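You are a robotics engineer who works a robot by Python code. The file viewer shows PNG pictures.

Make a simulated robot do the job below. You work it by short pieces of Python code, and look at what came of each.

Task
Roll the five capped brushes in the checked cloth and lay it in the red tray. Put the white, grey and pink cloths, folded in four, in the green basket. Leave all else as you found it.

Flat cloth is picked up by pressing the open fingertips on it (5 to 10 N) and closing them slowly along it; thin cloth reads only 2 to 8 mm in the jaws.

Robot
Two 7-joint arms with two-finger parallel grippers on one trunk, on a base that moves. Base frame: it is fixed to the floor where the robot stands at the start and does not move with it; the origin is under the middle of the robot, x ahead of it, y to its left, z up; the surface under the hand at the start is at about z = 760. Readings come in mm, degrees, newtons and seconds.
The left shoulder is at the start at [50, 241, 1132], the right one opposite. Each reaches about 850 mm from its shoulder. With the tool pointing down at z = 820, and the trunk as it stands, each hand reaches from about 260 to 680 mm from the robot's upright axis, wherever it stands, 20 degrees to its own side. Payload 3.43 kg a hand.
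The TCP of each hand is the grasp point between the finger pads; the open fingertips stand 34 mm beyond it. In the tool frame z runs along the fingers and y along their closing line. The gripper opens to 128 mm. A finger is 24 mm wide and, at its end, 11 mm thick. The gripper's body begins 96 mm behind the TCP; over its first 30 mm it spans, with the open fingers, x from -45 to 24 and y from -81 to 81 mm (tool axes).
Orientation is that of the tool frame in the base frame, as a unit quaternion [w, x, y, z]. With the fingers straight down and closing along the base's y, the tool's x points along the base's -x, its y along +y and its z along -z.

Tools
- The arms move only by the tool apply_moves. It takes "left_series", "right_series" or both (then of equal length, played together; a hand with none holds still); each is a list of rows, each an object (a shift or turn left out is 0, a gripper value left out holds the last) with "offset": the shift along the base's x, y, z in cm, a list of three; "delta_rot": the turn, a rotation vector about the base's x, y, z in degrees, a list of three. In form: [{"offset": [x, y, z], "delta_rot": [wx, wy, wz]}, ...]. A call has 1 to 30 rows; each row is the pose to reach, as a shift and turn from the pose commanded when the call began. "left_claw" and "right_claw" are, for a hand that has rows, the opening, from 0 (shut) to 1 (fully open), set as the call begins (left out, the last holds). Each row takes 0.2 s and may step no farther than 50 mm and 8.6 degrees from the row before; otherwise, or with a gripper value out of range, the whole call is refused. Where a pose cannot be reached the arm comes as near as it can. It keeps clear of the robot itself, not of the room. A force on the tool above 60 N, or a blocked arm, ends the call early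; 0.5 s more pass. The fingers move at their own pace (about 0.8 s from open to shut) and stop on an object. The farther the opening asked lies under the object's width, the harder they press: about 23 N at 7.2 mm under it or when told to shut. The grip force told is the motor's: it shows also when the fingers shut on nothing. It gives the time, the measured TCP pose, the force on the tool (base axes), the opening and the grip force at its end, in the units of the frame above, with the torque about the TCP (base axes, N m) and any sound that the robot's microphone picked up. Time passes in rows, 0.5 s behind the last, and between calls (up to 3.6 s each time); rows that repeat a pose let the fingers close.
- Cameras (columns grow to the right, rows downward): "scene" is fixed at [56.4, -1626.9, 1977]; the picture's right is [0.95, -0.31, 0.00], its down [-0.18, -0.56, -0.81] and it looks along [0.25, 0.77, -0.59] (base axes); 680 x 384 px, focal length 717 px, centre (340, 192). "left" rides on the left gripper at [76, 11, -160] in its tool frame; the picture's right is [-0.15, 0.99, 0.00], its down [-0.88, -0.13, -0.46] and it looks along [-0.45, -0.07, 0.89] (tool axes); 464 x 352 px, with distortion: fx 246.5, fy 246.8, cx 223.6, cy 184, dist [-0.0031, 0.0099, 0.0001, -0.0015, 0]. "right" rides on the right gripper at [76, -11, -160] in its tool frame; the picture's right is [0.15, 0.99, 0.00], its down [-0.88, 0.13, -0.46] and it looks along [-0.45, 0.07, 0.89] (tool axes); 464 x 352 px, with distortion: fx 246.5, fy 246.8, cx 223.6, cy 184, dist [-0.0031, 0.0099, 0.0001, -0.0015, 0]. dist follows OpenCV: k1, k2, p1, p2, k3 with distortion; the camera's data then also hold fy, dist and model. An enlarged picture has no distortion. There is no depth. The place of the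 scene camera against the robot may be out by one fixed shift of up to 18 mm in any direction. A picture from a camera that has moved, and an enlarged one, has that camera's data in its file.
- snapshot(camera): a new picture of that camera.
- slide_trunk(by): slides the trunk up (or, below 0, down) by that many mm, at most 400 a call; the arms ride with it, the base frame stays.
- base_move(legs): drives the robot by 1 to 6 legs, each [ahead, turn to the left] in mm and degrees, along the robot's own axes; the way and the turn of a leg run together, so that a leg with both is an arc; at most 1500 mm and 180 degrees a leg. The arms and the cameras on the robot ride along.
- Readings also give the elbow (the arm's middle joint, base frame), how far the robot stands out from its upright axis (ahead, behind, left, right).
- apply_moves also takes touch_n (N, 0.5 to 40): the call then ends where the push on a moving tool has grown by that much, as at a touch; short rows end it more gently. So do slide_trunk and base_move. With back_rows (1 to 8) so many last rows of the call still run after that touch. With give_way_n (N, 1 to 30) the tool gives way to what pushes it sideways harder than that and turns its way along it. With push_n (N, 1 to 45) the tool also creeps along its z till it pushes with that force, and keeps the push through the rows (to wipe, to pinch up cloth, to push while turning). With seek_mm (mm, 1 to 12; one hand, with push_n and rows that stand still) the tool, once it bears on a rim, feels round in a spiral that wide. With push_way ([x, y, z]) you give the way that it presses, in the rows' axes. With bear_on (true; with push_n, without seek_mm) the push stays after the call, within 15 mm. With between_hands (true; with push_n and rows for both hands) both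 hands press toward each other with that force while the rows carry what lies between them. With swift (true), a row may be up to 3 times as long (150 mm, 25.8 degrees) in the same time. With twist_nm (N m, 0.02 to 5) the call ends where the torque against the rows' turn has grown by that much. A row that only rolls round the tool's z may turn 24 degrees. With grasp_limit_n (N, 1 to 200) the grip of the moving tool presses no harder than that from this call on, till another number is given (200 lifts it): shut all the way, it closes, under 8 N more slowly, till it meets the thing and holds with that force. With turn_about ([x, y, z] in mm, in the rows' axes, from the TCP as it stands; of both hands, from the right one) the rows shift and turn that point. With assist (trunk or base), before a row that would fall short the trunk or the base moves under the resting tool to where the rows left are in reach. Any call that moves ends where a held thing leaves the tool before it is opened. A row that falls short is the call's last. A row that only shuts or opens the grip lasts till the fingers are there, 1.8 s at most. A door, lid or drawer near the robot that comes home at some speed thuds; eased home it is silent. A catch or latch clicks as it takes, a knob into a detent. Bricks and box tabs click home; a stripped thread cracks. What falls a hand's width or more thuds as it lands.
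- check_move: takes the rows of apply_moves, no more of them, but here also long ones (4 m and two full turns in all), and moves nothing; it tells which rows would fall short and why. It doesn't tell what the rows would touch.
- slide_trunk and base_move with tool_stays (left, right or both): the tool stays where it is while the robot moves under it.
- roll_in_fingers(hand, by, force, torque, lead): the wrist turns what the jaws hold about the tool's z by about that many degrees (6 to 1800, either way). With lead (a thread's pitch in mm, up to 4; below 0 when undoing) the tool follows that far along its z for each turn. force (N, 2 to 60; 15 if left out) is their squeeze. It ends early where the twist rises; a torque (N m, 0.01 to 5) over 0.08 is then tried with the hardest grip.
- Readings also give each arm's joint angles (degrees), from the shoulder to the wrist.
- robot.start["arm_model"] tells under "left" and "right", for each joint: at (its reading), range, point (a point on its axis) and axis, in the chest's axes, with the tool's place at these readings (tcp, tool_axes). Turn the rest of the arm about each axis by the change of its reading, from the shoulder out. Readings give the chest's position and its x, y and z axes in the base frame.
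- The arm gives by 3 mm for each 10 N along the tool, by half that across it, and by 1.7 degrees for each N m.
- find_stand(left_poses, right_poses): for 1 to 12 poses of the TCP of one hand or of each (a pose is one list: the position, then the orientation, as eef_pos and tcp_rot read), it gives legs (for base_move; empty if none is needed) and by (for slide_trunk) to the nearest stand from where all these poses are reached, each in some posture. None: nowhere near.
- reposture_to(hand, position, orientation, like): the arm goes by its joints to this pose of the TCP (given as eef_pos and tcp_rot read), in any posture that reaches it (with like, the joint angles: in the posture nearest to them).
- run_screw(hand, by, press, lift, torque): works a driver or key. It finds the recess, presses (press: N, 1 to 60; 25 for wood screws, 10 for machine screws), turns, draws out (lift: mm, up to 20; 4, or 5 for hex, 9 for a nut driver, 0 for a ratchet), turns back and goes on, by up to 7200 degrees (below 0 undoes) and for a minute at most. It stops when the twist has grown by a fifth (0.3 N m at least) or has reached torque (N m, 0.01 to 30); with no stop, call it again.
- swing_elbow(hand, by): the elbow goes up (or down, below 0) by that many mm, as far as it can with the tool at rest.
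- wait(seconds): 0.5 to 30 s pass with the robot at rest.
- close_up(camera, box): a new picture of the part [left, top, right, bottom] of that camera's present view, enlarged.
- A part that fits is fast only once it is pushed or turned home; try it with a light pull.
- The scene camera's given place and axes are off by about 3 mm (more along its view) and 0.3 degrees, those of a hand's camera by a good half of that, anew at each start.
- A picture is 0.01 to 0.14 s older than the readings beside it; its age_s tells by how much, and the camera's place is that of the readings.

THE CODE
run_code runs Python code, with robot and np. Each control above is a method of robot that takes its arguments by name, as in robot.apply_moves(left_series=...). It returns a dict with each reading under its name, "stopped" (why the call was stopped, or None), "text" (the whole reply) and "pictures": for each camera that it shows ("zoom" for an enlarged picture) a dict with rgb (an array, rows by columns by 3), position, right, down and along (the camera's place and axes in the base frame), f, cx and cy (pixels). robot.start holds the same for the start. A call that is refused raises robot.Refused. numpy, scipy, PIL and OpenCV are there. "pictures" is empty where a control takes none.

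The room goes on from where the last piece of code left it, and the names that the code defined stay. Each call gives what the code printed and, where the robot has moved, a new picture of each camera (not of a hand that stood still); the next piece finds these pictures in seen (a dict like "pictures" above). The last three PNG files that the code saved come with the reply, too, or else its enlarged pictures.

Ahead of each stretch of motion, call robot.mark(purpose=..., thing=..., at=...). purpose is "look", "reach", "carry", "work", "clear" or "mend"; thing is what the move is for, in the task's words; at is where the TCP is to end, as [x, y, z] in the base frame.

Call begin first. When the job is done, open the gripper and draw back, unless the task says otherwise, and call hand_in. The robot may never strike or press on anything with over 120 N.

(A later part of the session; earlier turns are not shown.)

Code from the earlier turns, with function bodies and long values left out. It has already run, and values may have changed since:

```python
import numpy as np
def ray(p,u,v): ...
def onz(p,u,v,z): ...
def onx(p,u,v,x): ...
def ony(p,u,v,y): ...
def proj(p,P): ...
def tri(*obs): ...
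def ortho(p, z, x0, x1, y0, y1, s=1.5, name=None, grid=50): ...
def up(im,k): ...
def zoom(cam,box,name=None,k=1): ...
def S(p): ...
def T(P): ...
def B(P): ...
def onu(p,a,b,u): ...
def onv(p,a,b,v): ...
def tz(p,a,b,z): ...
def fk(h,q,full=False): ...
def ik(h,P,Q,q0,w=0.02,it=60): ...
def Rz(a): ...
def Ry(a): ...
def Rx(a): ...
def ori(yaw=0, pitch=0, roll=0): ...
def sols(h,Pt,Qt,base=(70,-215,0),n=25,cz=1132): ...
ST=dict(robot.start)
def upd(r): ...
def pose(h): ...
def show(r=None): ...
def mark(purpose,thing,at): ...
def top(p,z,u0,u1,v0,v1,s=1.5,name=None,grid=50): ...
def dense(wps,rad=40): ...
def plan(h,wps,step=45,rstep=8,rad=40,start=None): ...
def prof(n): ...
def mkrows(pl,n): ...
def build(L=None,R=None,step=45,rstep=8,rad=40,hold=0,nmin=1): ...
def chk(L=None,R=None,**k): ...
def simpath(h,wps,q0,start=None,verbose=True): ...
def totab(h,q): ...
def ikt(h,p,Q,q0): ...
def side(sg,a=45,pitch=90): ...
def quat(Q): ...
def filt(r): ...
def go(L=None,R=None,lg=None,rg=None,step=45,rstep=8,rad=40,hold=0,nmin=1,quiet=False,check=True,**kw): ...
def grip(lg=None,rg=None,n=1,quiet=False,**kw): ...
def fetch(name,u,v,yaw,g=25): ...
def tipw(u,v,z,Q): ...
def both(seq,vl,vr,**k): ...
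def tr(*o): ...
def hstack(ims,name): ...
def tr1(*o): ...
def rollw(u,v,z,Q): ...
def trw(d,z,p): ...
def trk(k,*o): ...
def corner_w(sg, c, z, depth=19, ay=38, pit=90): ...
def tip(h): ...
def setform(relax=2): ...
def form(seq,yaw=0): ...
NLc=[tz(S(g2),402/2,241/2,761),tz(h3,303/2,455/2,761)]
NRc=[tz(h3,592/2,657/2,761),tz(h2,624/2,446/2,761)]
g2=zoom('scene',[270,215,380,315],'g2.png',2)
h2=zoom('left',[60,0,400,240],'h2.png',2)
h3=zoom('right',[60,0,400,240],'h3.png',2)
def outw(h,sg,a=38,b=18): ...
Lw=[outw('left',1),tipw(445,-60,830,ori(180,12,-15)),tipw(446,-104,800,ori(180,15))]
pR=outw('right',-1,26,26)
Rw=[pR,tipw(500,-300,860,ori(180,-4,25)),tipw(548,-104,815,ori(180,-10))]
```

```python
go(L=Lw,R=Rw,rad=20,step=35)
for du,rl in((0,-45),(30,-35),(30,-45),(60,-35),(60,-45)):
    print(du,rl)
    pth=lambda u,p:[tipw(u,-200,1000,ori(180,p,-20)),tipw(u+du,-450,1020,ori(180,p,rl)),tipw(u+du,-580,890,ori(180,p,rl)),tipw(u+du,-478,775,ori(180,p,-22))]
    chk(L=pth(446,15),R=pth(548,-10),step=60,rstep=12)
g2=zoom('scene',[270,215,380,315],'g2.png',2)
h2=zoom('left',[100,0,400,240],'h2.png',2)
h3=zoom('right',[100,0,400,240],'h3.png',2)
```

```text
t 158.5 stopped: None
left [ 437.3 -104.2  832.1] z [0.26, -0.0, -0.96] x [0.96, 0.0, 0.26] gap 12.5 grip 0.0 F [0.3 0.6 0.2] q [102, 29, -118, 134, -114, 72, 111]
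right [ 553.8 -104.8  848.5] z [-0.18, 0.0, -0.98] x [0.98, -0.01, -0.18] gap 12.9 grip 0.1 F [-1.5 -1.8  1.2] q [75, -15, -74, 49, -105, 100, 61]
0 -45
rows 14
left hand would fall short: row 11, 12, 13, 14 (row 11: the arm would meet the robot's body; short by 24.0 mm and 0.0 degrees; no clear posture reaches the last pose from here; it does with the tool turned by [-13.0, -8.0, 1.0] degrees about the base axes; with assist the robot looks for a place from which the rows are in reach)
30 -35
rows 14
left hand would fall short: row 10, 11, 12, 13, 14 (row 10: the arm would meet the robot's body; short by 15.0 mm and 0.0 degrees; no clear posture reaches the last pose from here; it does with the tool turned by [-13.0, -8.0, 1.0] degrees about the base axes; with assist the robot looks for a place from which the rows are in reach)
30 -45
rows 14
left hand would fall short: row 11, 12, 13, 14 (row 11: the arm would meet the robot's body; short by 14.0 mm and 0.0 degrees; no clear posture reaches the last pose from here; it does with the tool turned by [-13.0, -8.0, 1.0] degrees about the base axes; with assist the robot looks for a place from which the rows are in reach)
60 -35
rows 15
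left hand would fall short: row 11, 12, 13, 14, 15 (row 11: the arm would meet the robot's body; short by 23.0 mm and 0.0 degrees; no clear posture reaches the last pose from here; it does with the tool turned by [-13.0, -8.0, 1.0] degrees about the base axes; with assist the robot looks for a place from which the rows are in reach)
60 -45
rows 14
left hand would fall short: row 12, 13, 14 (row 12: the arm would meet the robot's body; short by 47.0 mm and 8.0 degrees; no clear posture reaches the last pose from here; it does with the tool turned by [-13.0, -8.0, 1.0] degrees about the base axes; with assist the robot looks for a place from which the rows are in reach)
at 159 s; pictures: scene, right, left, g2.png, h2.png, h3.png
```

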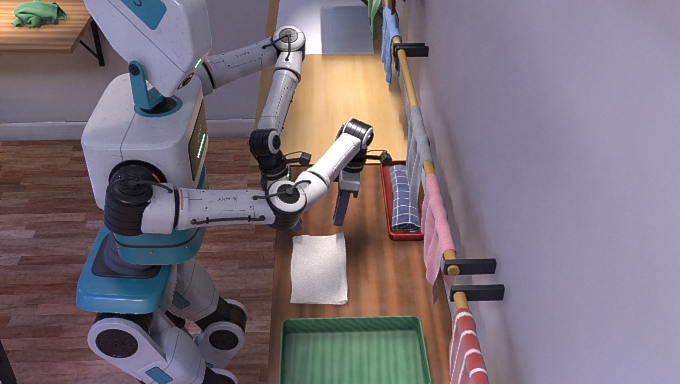

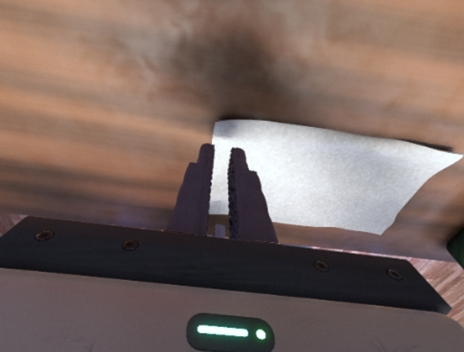

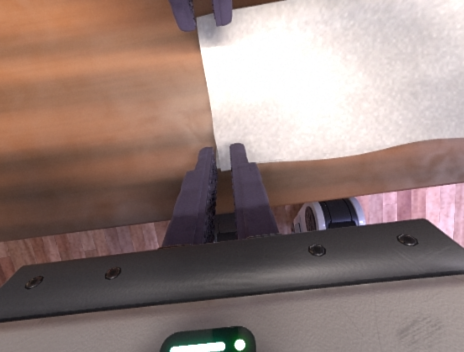

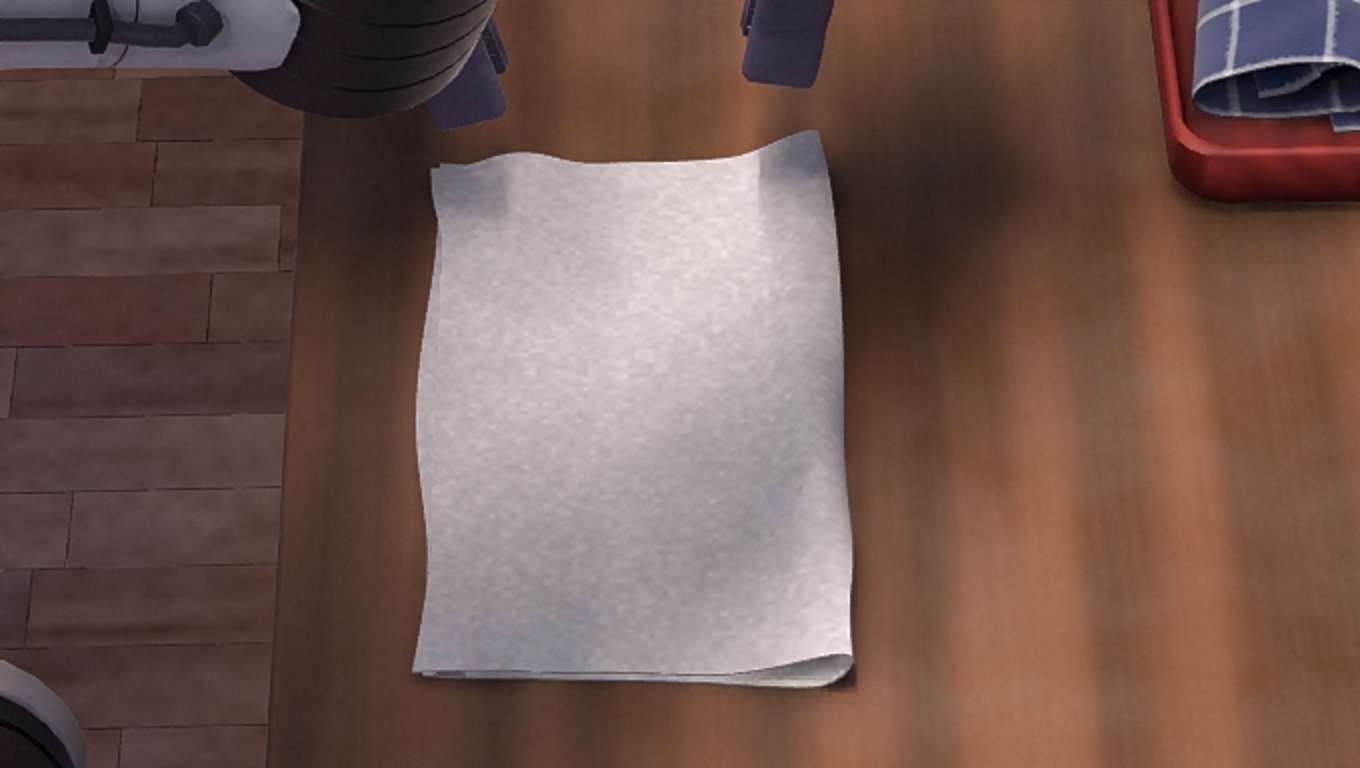

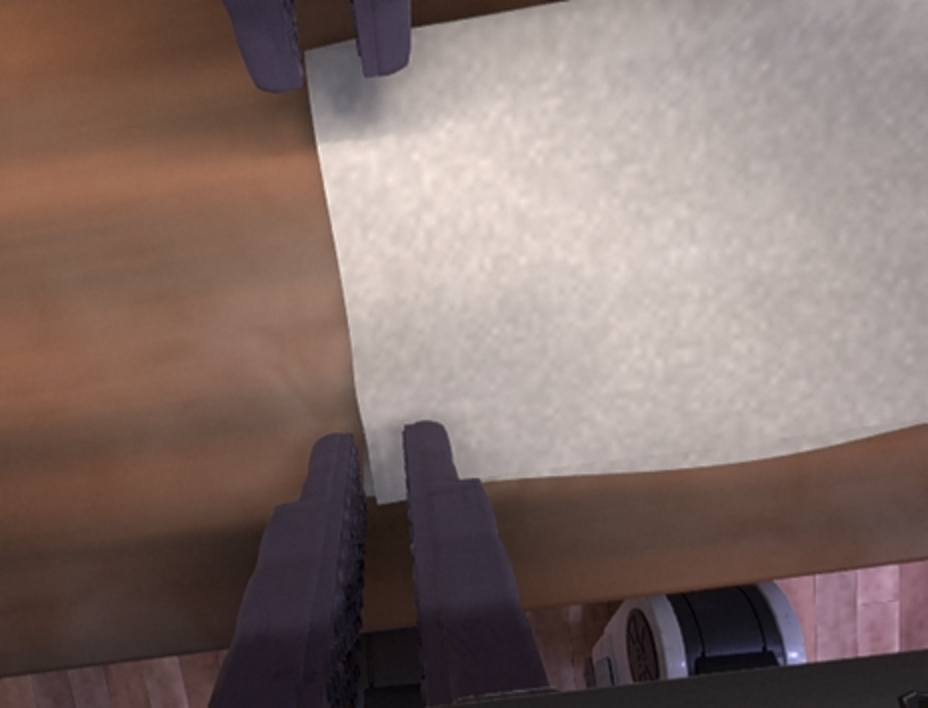

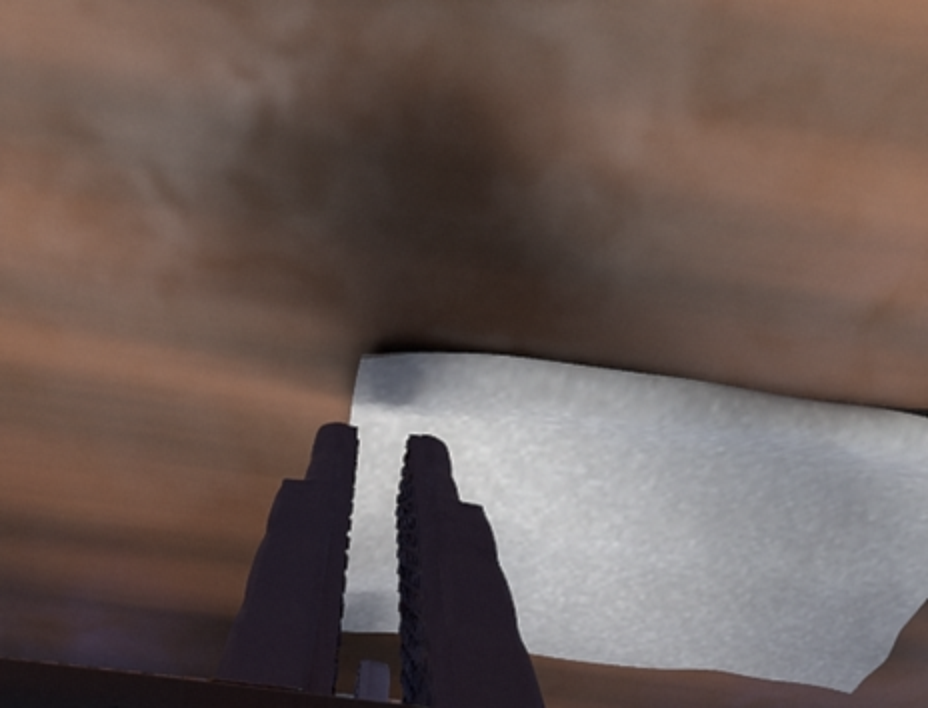

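```python
print([tz(S(g2),x/2,y/2,762) for x,y in((431,168),(441,163),(700,160),(413,672),(750,684))],tz(S(g2),828/2,165/2,767),tz(h2,378/2,504/2,762),tz(h2,340/2,270/2,762))
F2={'half':51,'QL':ori(180,15),'QR':ori(180,-10)}
def form2(seq):
    L=[];R=[]
    for u,v,z,yaw,pit in seq:
        e=Rz(yaw)@np.array([-F2['half'],0,0]); M=Ry(-pit)@Rz(yaw)
        L.append(tipw(*(np.array([u,v,z])+e),M@F2['QL'])); R.append(tipw(*(np.array([u,v,z])-e),M@F2['QR']))
    return dict(L=L,R=R)
for pit in (0,15):
    chk(**form2([(497,-107,762,0,0),(497,-200,900,-10,0),(520,-330,1070,-50,0),(570,-533,1040,-90,pit),(560,-533,985,-90,pit),(445,-533,890,-90,pit),(540,-533,778,-90,pit)]),step=70,rstep=12)
```

```text
[array([429.3, -97.4, 762. ]), array([432.7, -94.9, 762. ]), array([522.1, -96.4, 762. ]), array([ 428.3, -340.5,  762. ]), array([ 532.2, -349.3,  762. ])] [ 565.9 -106.6  767. ] [432.6 -97.3 762. ] [508.6 -96.  762. ]
rows 16
left hand would fall short: row 9, 10, 11, 12, 13, 14, 15, 16 (row 9: the arm would meet the robot's body; short by 5.0 mm and 1.0 degrees; no clear posture reaches the last pose from here; it does with the tool turned by [-29.0, 8.0, 0.0] degrees about the base axes; with assist the robot looks for a place from which the rows are in reach)
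rows 16
left hand would fall short: row 10, 11, 12, 13, 14, 15, 16 (row 10: the arm would meet the robot's body; short by 41.0 mm and 10.0 degrees; no clear posture reaches the last pose from here; it does with the tool turned by [-27.0, -14.0, 0.0] degrees about the base axes; with assist the robot looks for a place from which the rows are in reach)
at 159 s; pictures: scene
```

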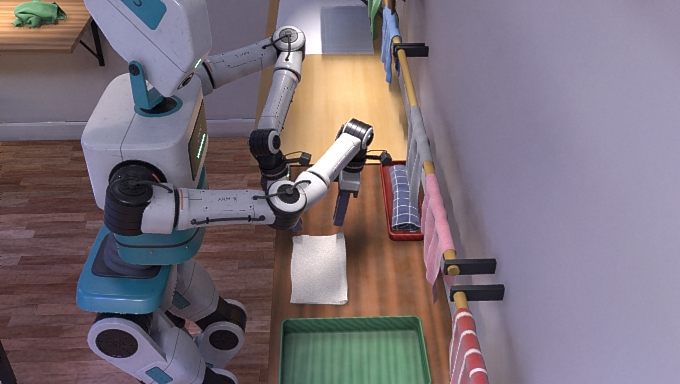

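```python
def hyp(d,dh):
    x,y,hd=ST['robot x, y, heading']; o=T((x,y,0)); M=Rz(-dh)
    return {k:[(M@(np.array(p)-o)+o,M@Q) for p,Q in w] for k,w in d.items()}
def form2(seq):
    # u,v,z of the middle between the fingertips; yaw of the pair; lean about the pair's line (+: wrists toward the held edge's outer side)
    L=[];R=[]
    for u,v,z,yaw,ln in seq:
        e=Rz(yaw)@np.array([-F2['half'],0,0]); M=Rz(yaw)@Rx(-ln)
        L.append(tipw(*(np.array([u,v,z])+e),M@F2['QL'])); R.append(tipw(*(np.array([u,v,z])-e),M@F2['QR']))
    return dict(L=L,R=R)
pre=form2([(497,-107,762,0,0),(497,-200,900,0,5),(497,-280,1060,0,10)])
for dh in(-25,-35):
  for nm,sq in(('along v',[(500,-450,1020,0,10),(500,-585,890,0,15),(500,-478,778,0,15)]),('along u',[(570,-533,1040,-90,0),(560,-533,985,-90,0),(445,-533,890,-90,0),(540,-533,778,-90,0)])):
    d=hyp(form2(sq),dh); print(dh,nm); chk(L=pre['L']+d['L'],R=pre['R']+d['R'],step=70,rstep=12)
```

```text
-25 along v
rows 13
left hand would fall short: row 8, 9, 10 (row 8: the arm would meet the other arm; short by 54.0 mm and 6.0 degrees; the last pose is in reach with the trunk moved by 50.0 mm; with assist the robot looks for a place from which the rows are in reach)
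right hand would fall short: row 8, 9 (row 8: the arm would meet the other arm; short by 14.0 mm and 2.0 degrees; another posture of the arm reaches the last pose; with assist the robot looks for a place from which the rows are in reach)
-25 along u
rows 17
every row is in reach
-35 along v
rows 14
left hand would fall short: row 9, 10 (row 9: the arm would meet the other arm; short by 18.0 mm and 2.0 degrees; another posture of the arm reaches the last pose; with assist the robot looks for a place from which the rows are in reach)
right hand would fall short: row 8, 9, 10, 13, 14 (row 8: the arm would meet the other arm; short by 40.0 mm and 9.0 degrees; no clear posture reaches the last pose from here; it does with the base 100.0 mm ahead and 0.0 to the left and the trunk moved by -150.0; it does with the tool turned by [5.0, -14.0, 4.0] degrees about the base axes; with assist the robot looks for a place from which the rows are in reach)
-35 along u
rows 16
right hand would fall short: row 10, 11 (row 10: joint 6 at its end (1 is at the shoulder); short by 28.0 mm and 12.0 degrees; another posture of the arm reaches the last pose; with assist the robot looks for a place from which the rows are in reach)
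at 159 s; pictures: scene
```

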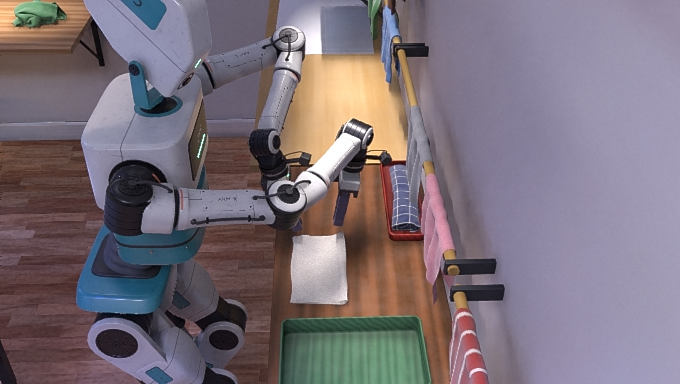

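```python
def pinch2(un,uf,vn,vf,g=26):
    QL,QR=F2['QL'],F2['QR']
    go(L=[tipw(un-2,vn,775,QL),tipw(un,vn,765.5,QL)],R=[tipw(uf+1,vf,785,QR),tipw(uf,vf,765,QR)],lg=g,rg=g,step=22,rad=8,quiet=True)
    grip(lg=g,rg=g,n=3,push_n=8,quiet=True)
    grip(lg=0,rg=0,n=5,push_n=8,grasp_limit_n=7.5)
mark('reach','white cloth',tipw(448,-107,765,F2['QL'])[0])
pinch2(448,551,-107,-107)
h2=zoom('left',[160,80,300,220],'h2.png',1)
h3=zoom('right',[150,80,290,220],'h3.png',1)
g2=zoom('scene',[280,210,360,270],'g2.png',1)
```

```text
t 167.0 stopped: None
left [ 441.  -107.9  797.3] z [0.26, -0.0, -0.97] x [0.97, -0.01, 0.26] gap 1.9 grip 7.0 F [-0.2  0.5  7.4] q [97, 27, -122, 130, -119, 69, 112]
right [ 556.6 -106.7  796.3] z [-0.16, -0.0, -0.99] x [0.99, 0.01, -0.16] gap 0.4 grip 1.4 F [ 1.1 -2.   9.3] q [71, -16, -77, 45, -108, 95, 57]
at 167 s; pictures: scene, right, left, h2.png, h3.png, g2.png
```

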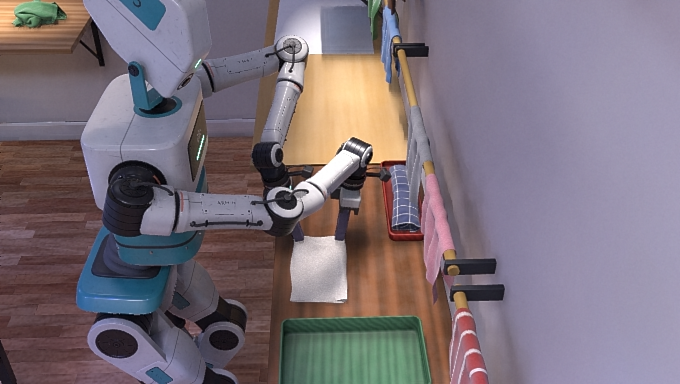

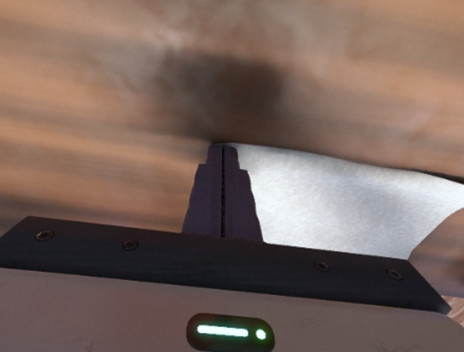

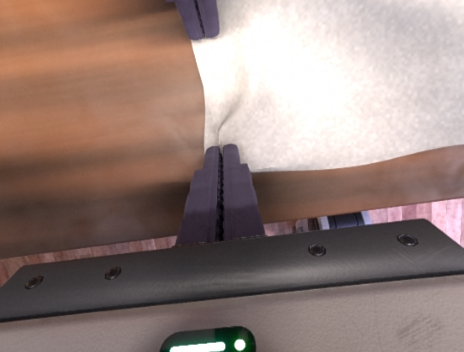

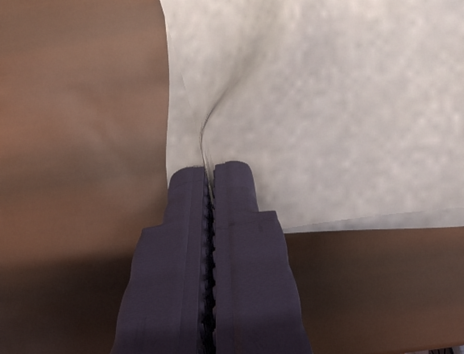

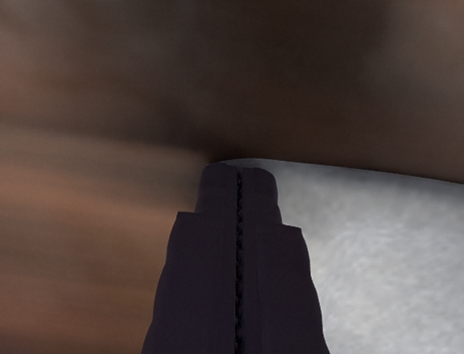

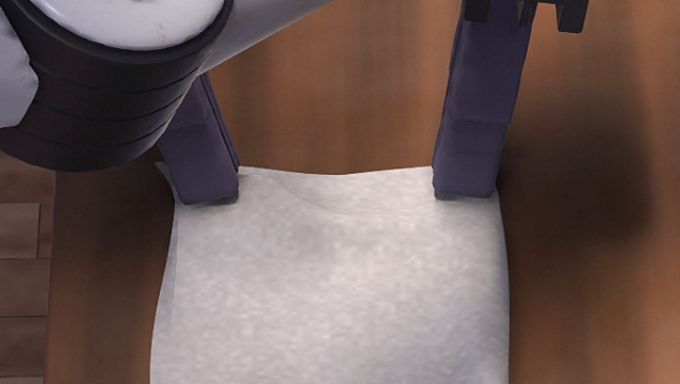

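```python
h2=zoom('left',[185,95,265,170],'h2.png',2)
g2=zoom('scene',[285,225,355,260],'g2.png',2)
g3=zoom('scene',[280,260,360,312],'g3.png',2)
```

```text
at 167 s; pictures: h2.png, g2.png, g3.png
```

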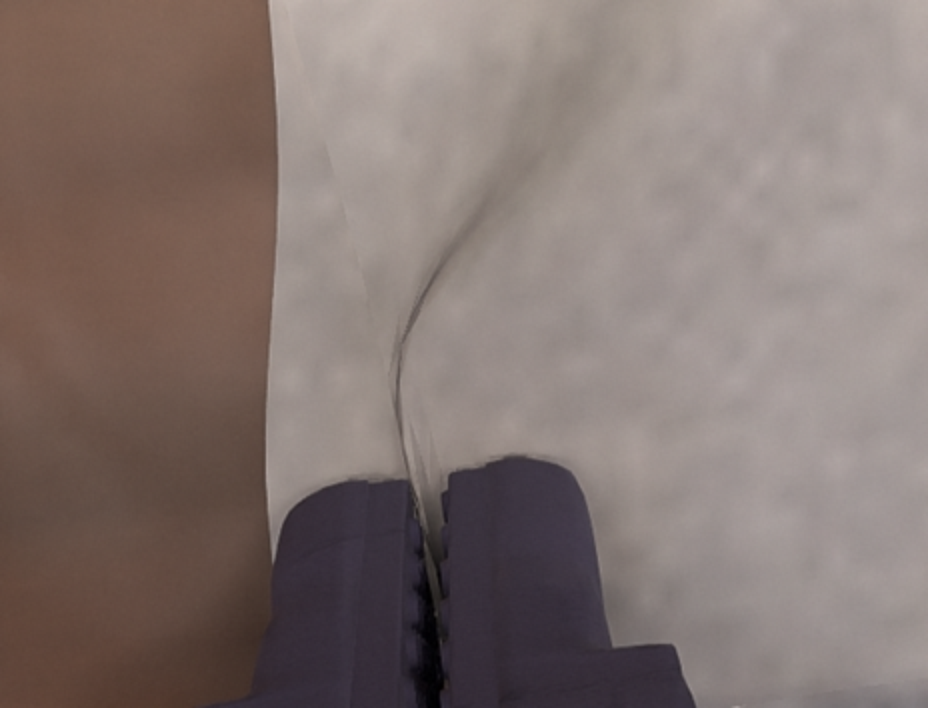

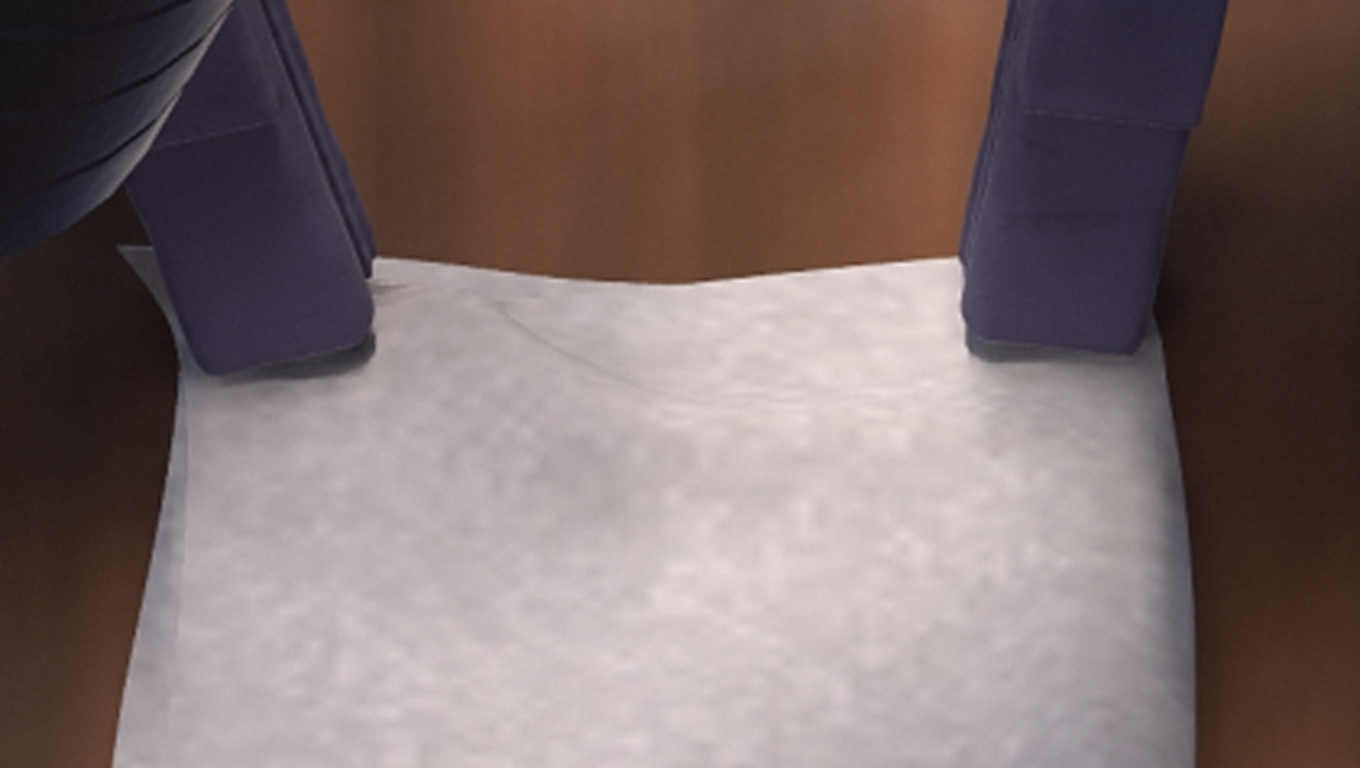

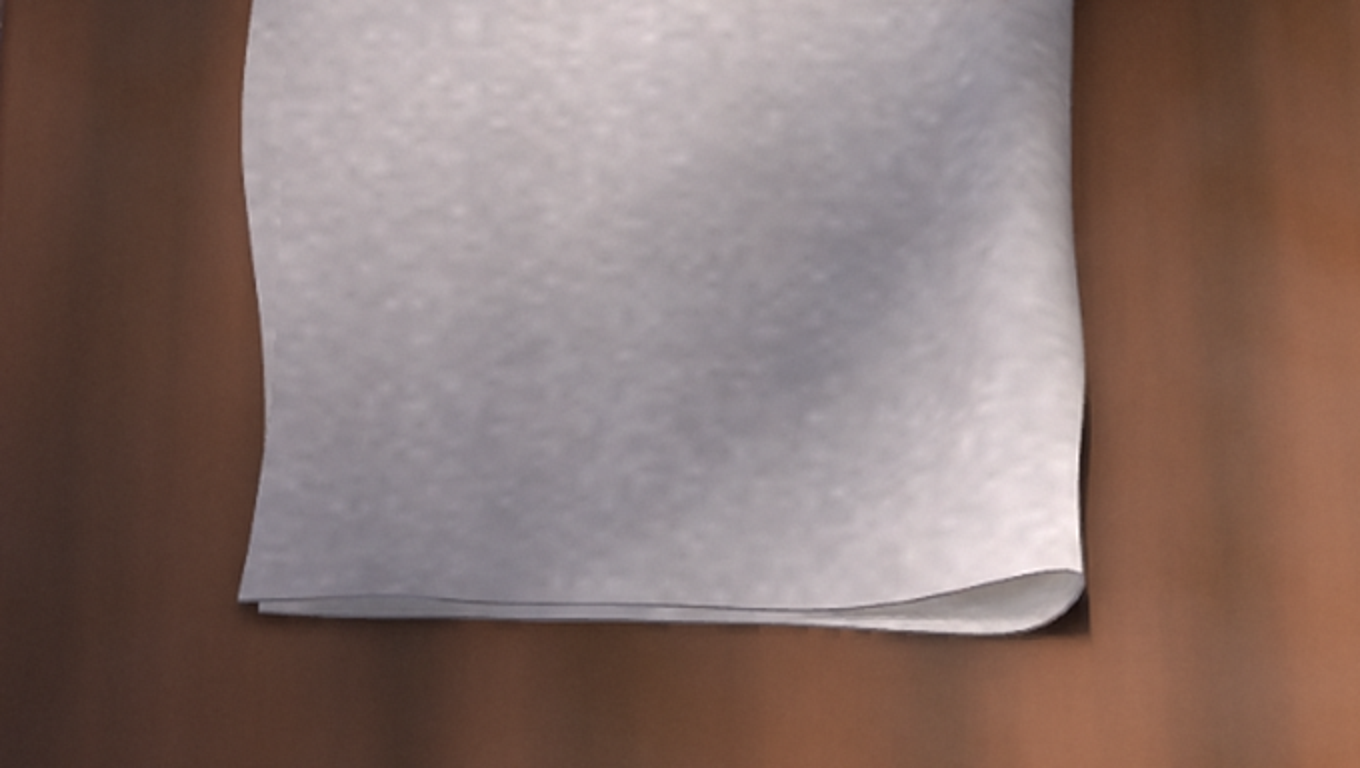

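```python
mark('mend','white cloth',tipw(452,-124,765,F2['QL'])[0])
grip(lg=12,rg=12,n=1,quiet=True,grasp_limit_n=200)
QL,QR=F2['QL'],F2['QR']
go(L=[tipw(447,-108,777,QL)],R=[tipw(551,-108,777,QR)],quiet=True)
go(L=[tipw(452,-124,779,QL),tipw(452,-124,766,QL)],R=[tipw(543,-124,779,QR),tipw(543,-124,765.5,QR)],lg=38,rg=38,step=10,rad=5,quiet=True)
grip(lg=38,rg=38,n=4,push_n=9)
g1=zoom('scene',[285,225,355,260],'g1.png',1)
grip(lg=0,rg=0,n=6,push_n=9,grasp_limit_n=7.9)
h2=zoom('left',[165,60,285,170],'h2.png',2)
g2=zoom('scene',[285,225,355,260],'g2.png',2)
```

```text
t 172.0 stopped: None
left [ 444.5 -124.7  797.3] z [0.26, -0.0, -0.97] x [0.97, -0.0, 0.26] gap 37.6 grip 0.0 F [-1.5  1.2  7.6] q [96, 24, -120, 128, -118, 70, 113]
right [ 548.3 -123.9  796.5] z [-0.17, 0.0, -0.99] x [0.99, 0.0, -0.17] gap 38.0 grip 0.2 F [-1.4  0.1  9.3] q [70, -11, -77, 54, -107, 96, 61]
t 175.9 stopped: None
left [ 445.8 -125.6  797.3] z [0.26, -0.0, -0.96] x [0.96, 0.01, 0.26] gap 3.8 grip 7.1 F [-0.5 -0.5 10.8] q [96, 24, -119, 128, -118, 71, 113]
right [ 547.9 -123.3  796.5] z [-0.17, 0.0, -0.99] x [0.99, 0.01, -0.17] gap 2.3 grip 6.2 F [ 1.2 -1.   8.5] q [70, -11, -77, 54, -107, 96, 61]
at 176 s; pictures: scene, right, left, g1.png, h2.png, g2.png
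```

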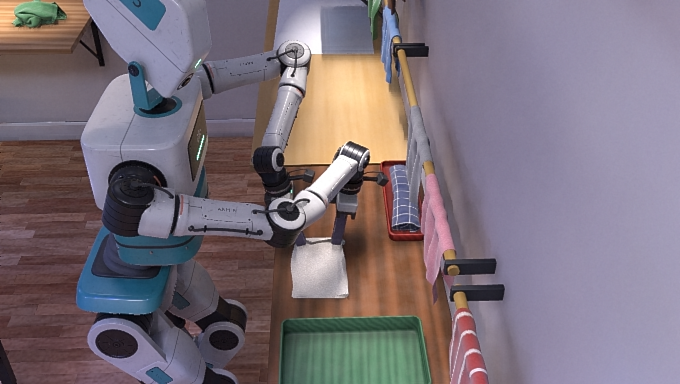

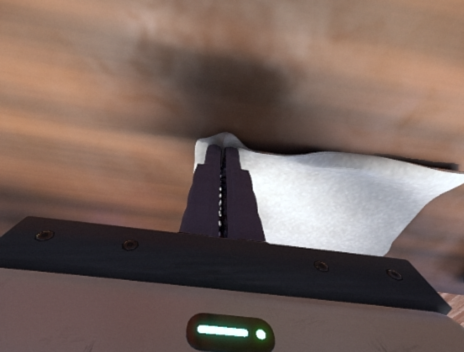

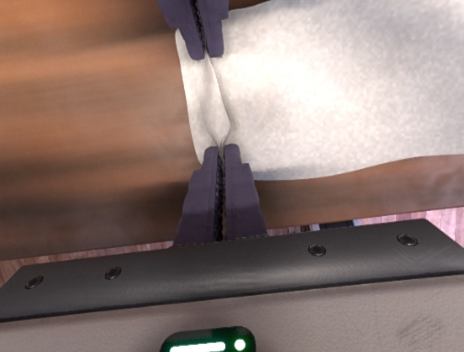

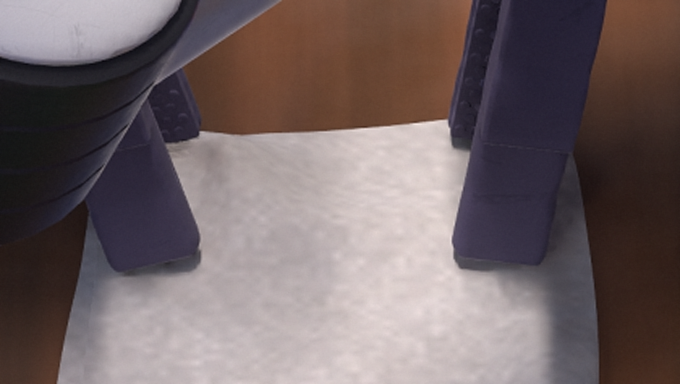

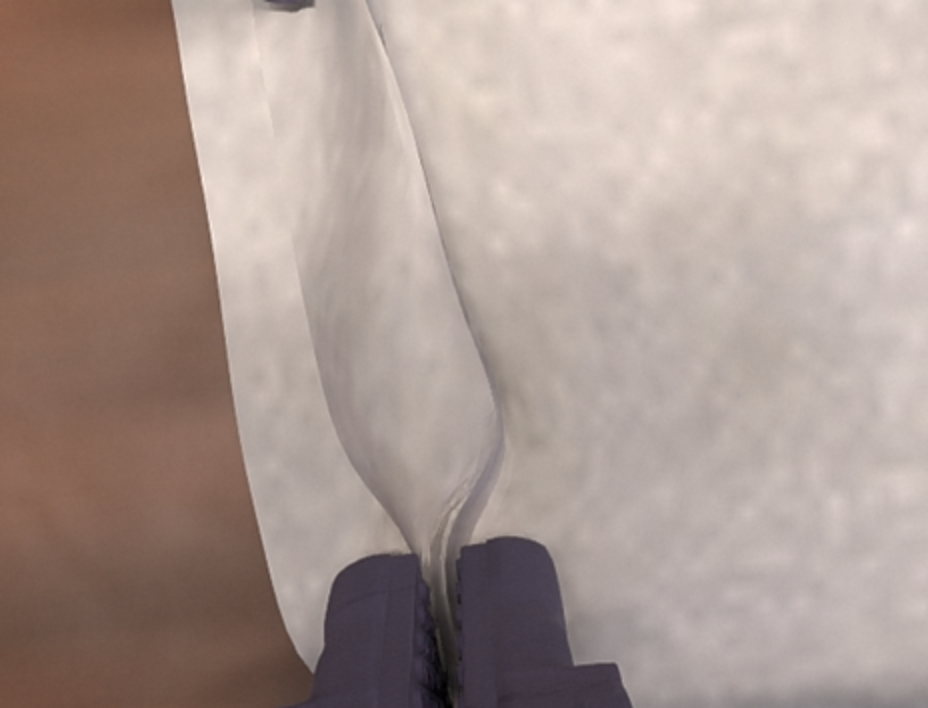

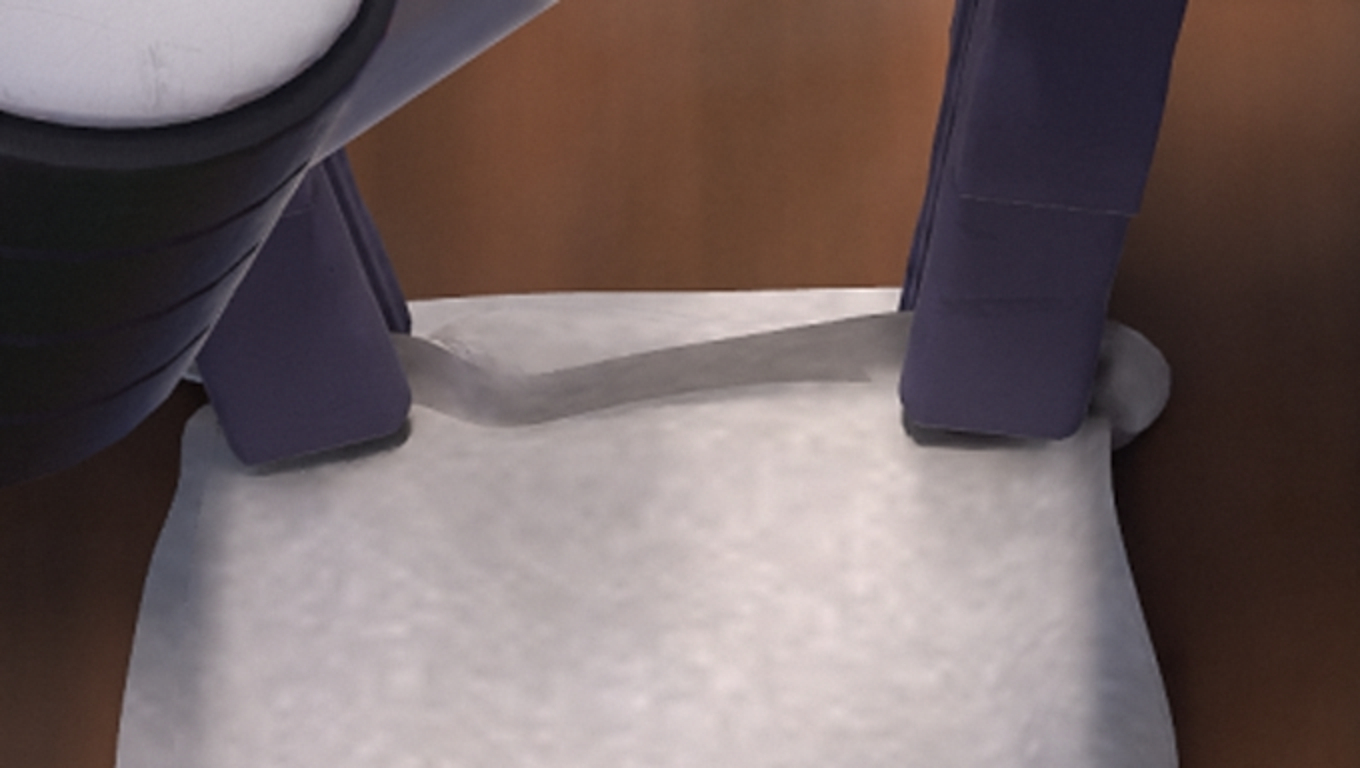

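```python
tl,tr_=tip('left'),tip('right'); print(tl,tr_)
F2['half']=(tr_[0]-tl[0])/2; uc=(tr_[0]+tl[0])/2
mark('carry','white cloth',form2([(uc,-160,860,0,0)])['L'][0][0])
go(**form2([(uc,-128,790,0,0),(uc,-160,860,0,0)]),lg=0,rg=0,grasp_limit_n=200,step=22)
g2=zoom('scene',[275,190,375,310],'g2.png',2)
h2=zoom('left',[100,0,400,240],'h2.png',2)
```

```text
[ 454.8 -125.6  764.5] [ 542.2 -123.2  763. ]
t 177.6 stopped: None
left [ 445.4 -158.8  888.7] z [0.25, 0.0, -0.97] x [0.97, -0.0, 0.25] gap 3.0 grip 23.1 F [ 0.6  0.7 -0.4] q [106, 21, -107, 127, -99, 76, 109]
right [ 548.2 -161.4  890.6] z [-0.18, -0.0, -0.98] x [0.98, -0.0, -0.18] gap 1.9 grip 23.4 F [-1.1  0.1  1.5] q [81, -2, -78, 66, -94, 102, 67]
at 178 s; pictures: scene, right, left, g2.png, h2.png
```

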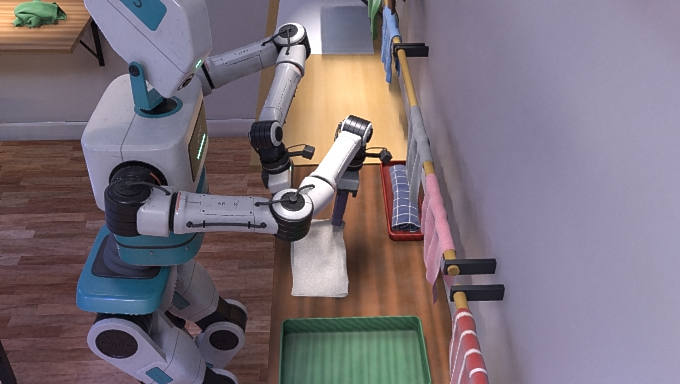

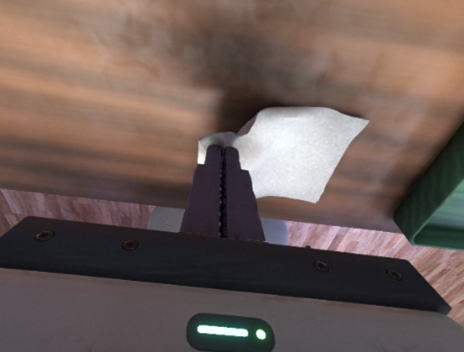

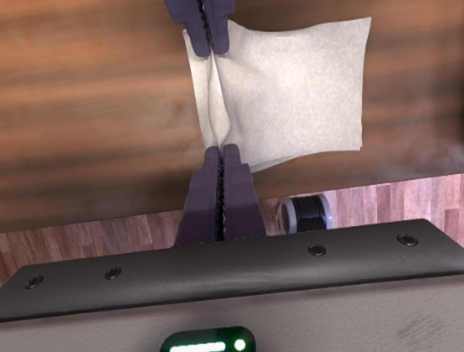

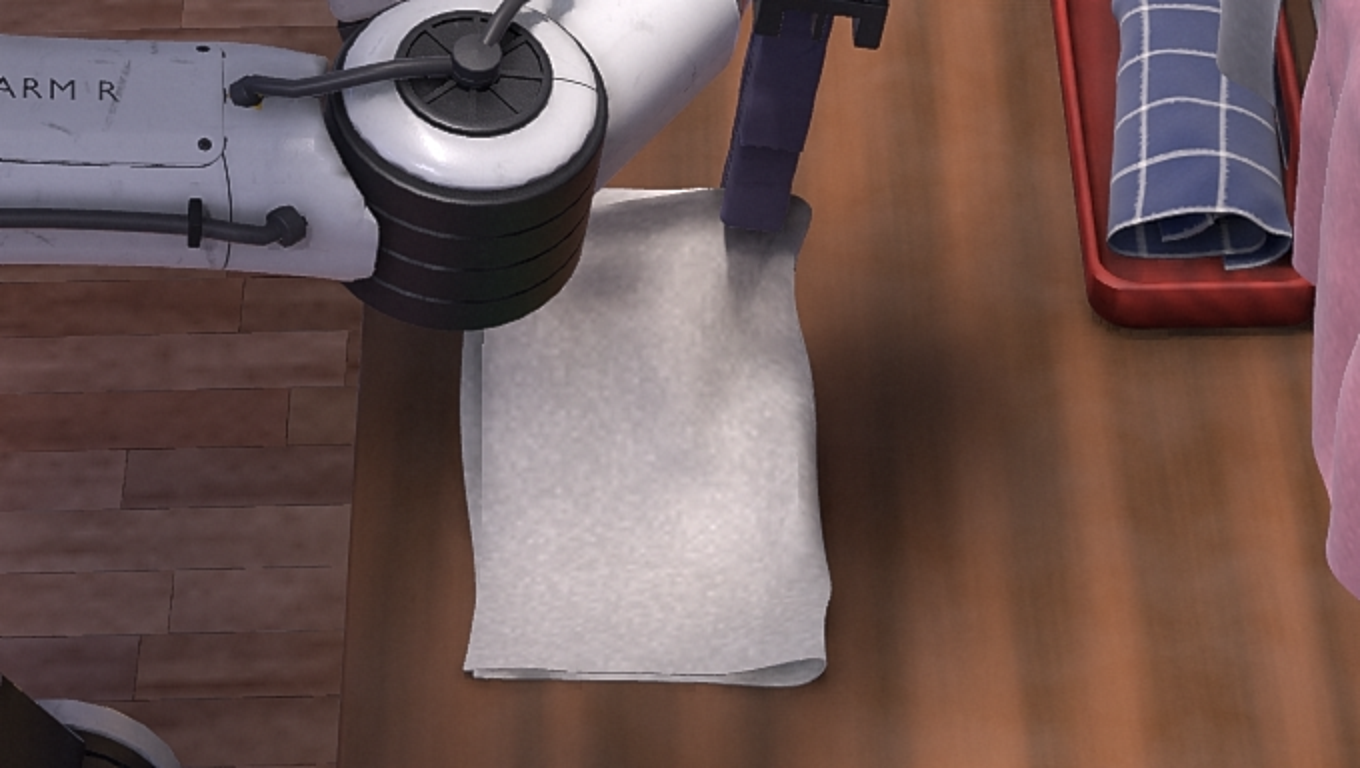

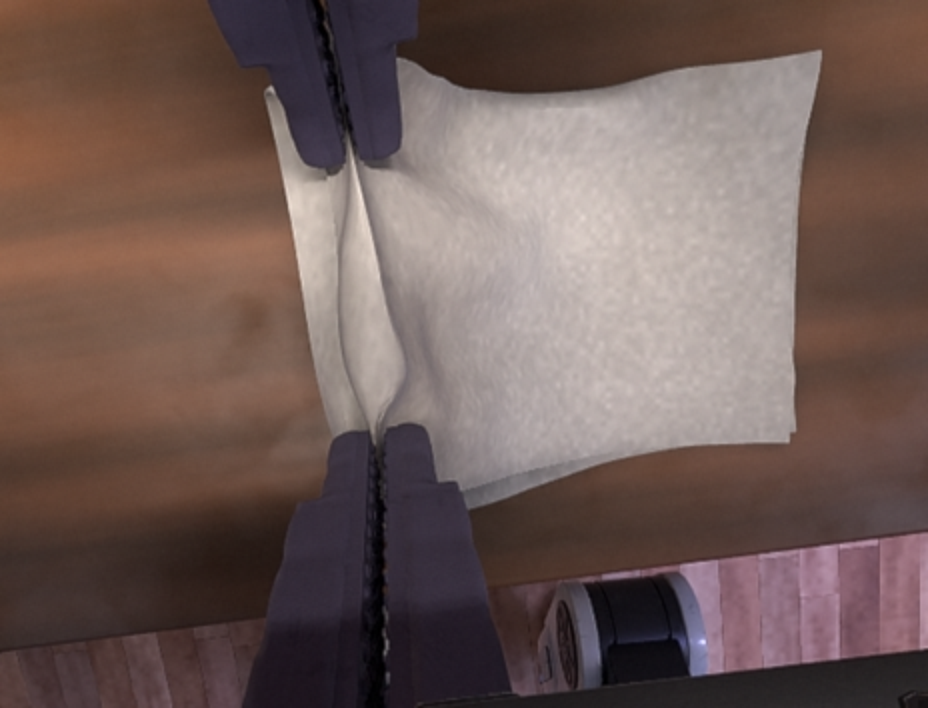

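```python
mark('carry','white cloth',(575,-490,1050))
go(**form2([(uc+5,-215,950,-8,0),(525,-260,1025,-30,0)]),step=35,quiet=True)
r=upd(robot.base_move(legs=[[0,-25]])); show(r); print(ST['robot x, y, heading'])
a_=form2([(575,-533,1000,-90,0)]); chk(**a_)
chk(**form2([(575,-533,1000,-90,0),(560,-533,955,-90,0),(450,-533,860,-90,0),(525,-533,775,-90,0)]))
```

```text
t 182.0 stopped: None
left [ 428.4 -397.1 1057.5] z [0.15, -0.22, -0.97] x [0.55, -0.8, 0.26] gap 2.7 grip 22.7 F [-0.8 -0.8 -0.9] q [116, 16, -87, 107, -77, 86, 64]
right [ 485.9 -481.  1058. ] z [-0.09, 0.15, -0.98] x [0.55, -0.81, -0.18] gap 1.9 grip 22.6 F [-1.3 -0.5  0.9] q [106, 19, -86, 75, -67, 103, 88]
[40.5, -223.5, -42.9]
rows 6
every row is in reach
rows 12
every row is in reach
at 182 s; pictures: scene, right, left
```

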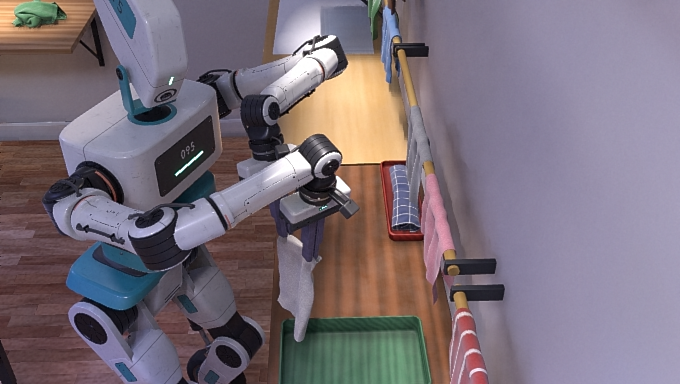

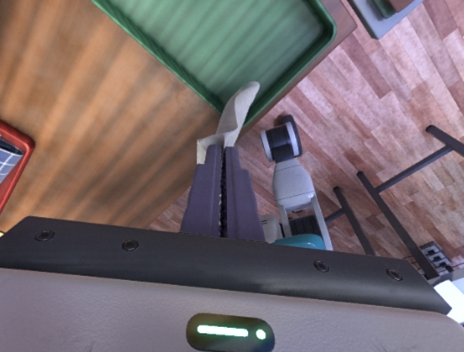

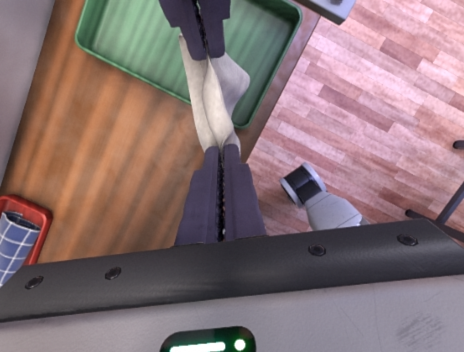

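```python
go(**form2([(540,-520,1025,-82,0),(590,-533,1000,-90,0),(590,-533,980,-90,0)]),step=30,rad=25)
g2=zoom('scene',[280,240,430,380],'g2.png',2)
```

```text
t 184.8 stopped: None
left [ 590.3 -481.4 1012.2] z [0.0, -0.26, -0.97] x [-0.0, -0.97, 0.26] gap 2.7 grip 22.7 F [-1.2 -0.5  1.2] q [101, 8, -87, 62, -80, 84, -8]
right [ 589.1 -583.  1013.5] z [0.0, 0.17, -0.98] x [0.0, -0.98, -0.17] gap 1.9 grip 22.5 F [0.2 1.5 2.8] q [102, 6, -92, 30, -73, 100, 89]
at 185 s; pictures: scene, right, left, g2.png
```

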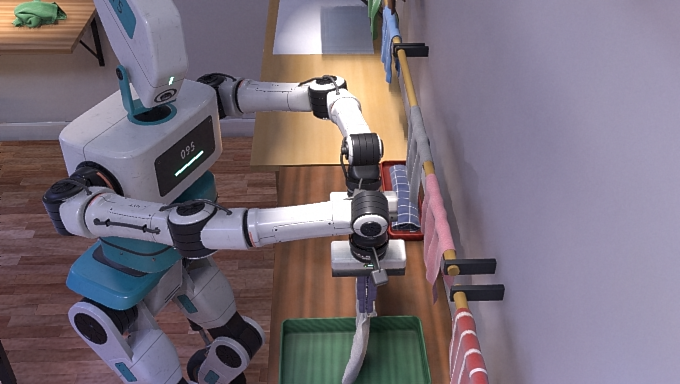

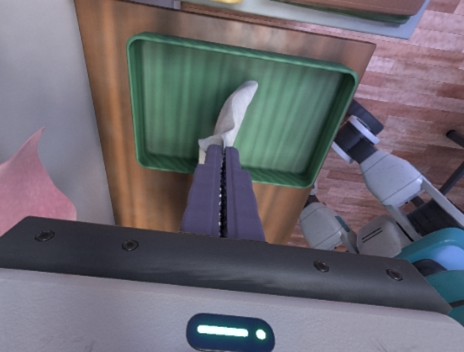

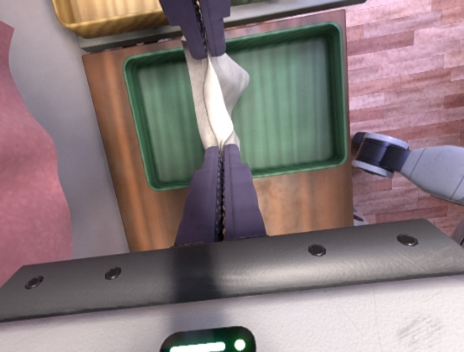

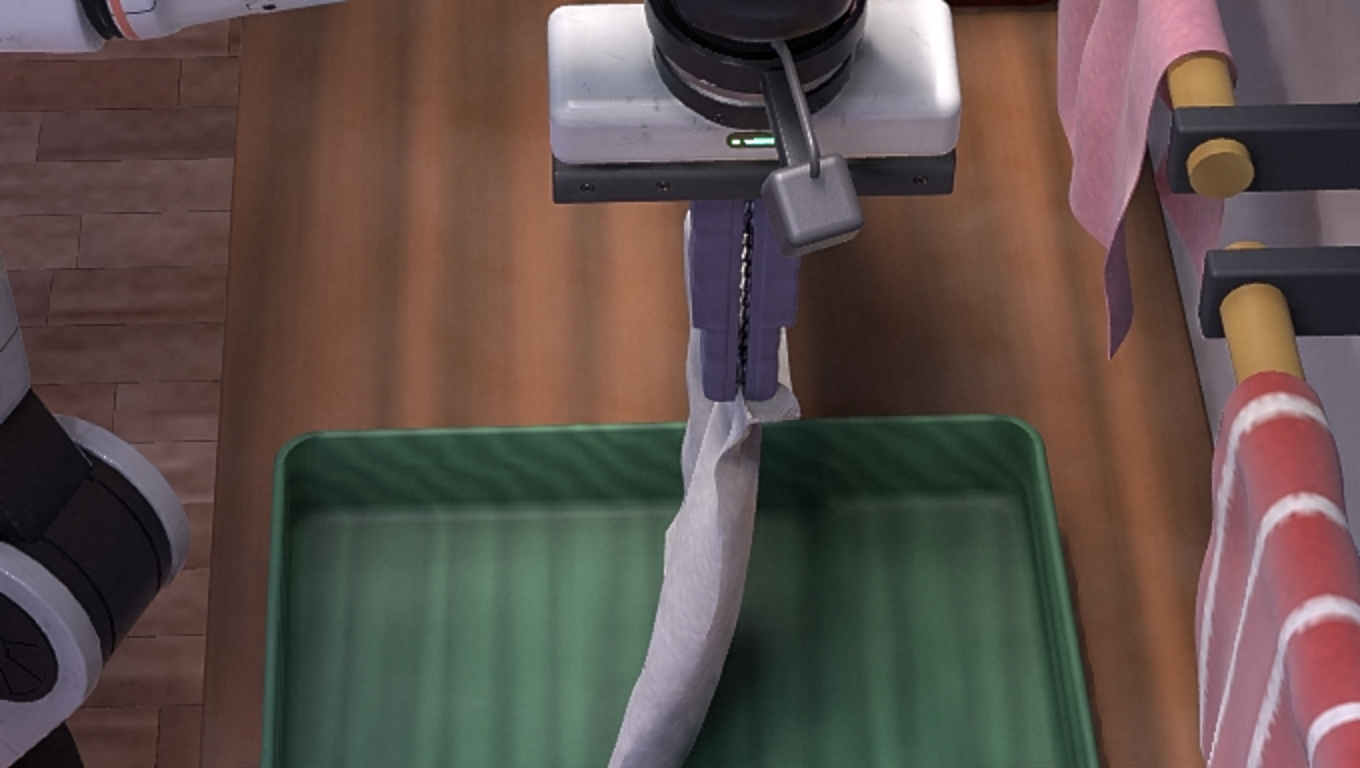

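```python
h2=zoom('left',[160,20,300,180],'h2.png',2)
h3=zoom('right',[160,50,300,190],'h3.png',2)
```

```text
at 186 s; pictures: h2.png, h3.png
```

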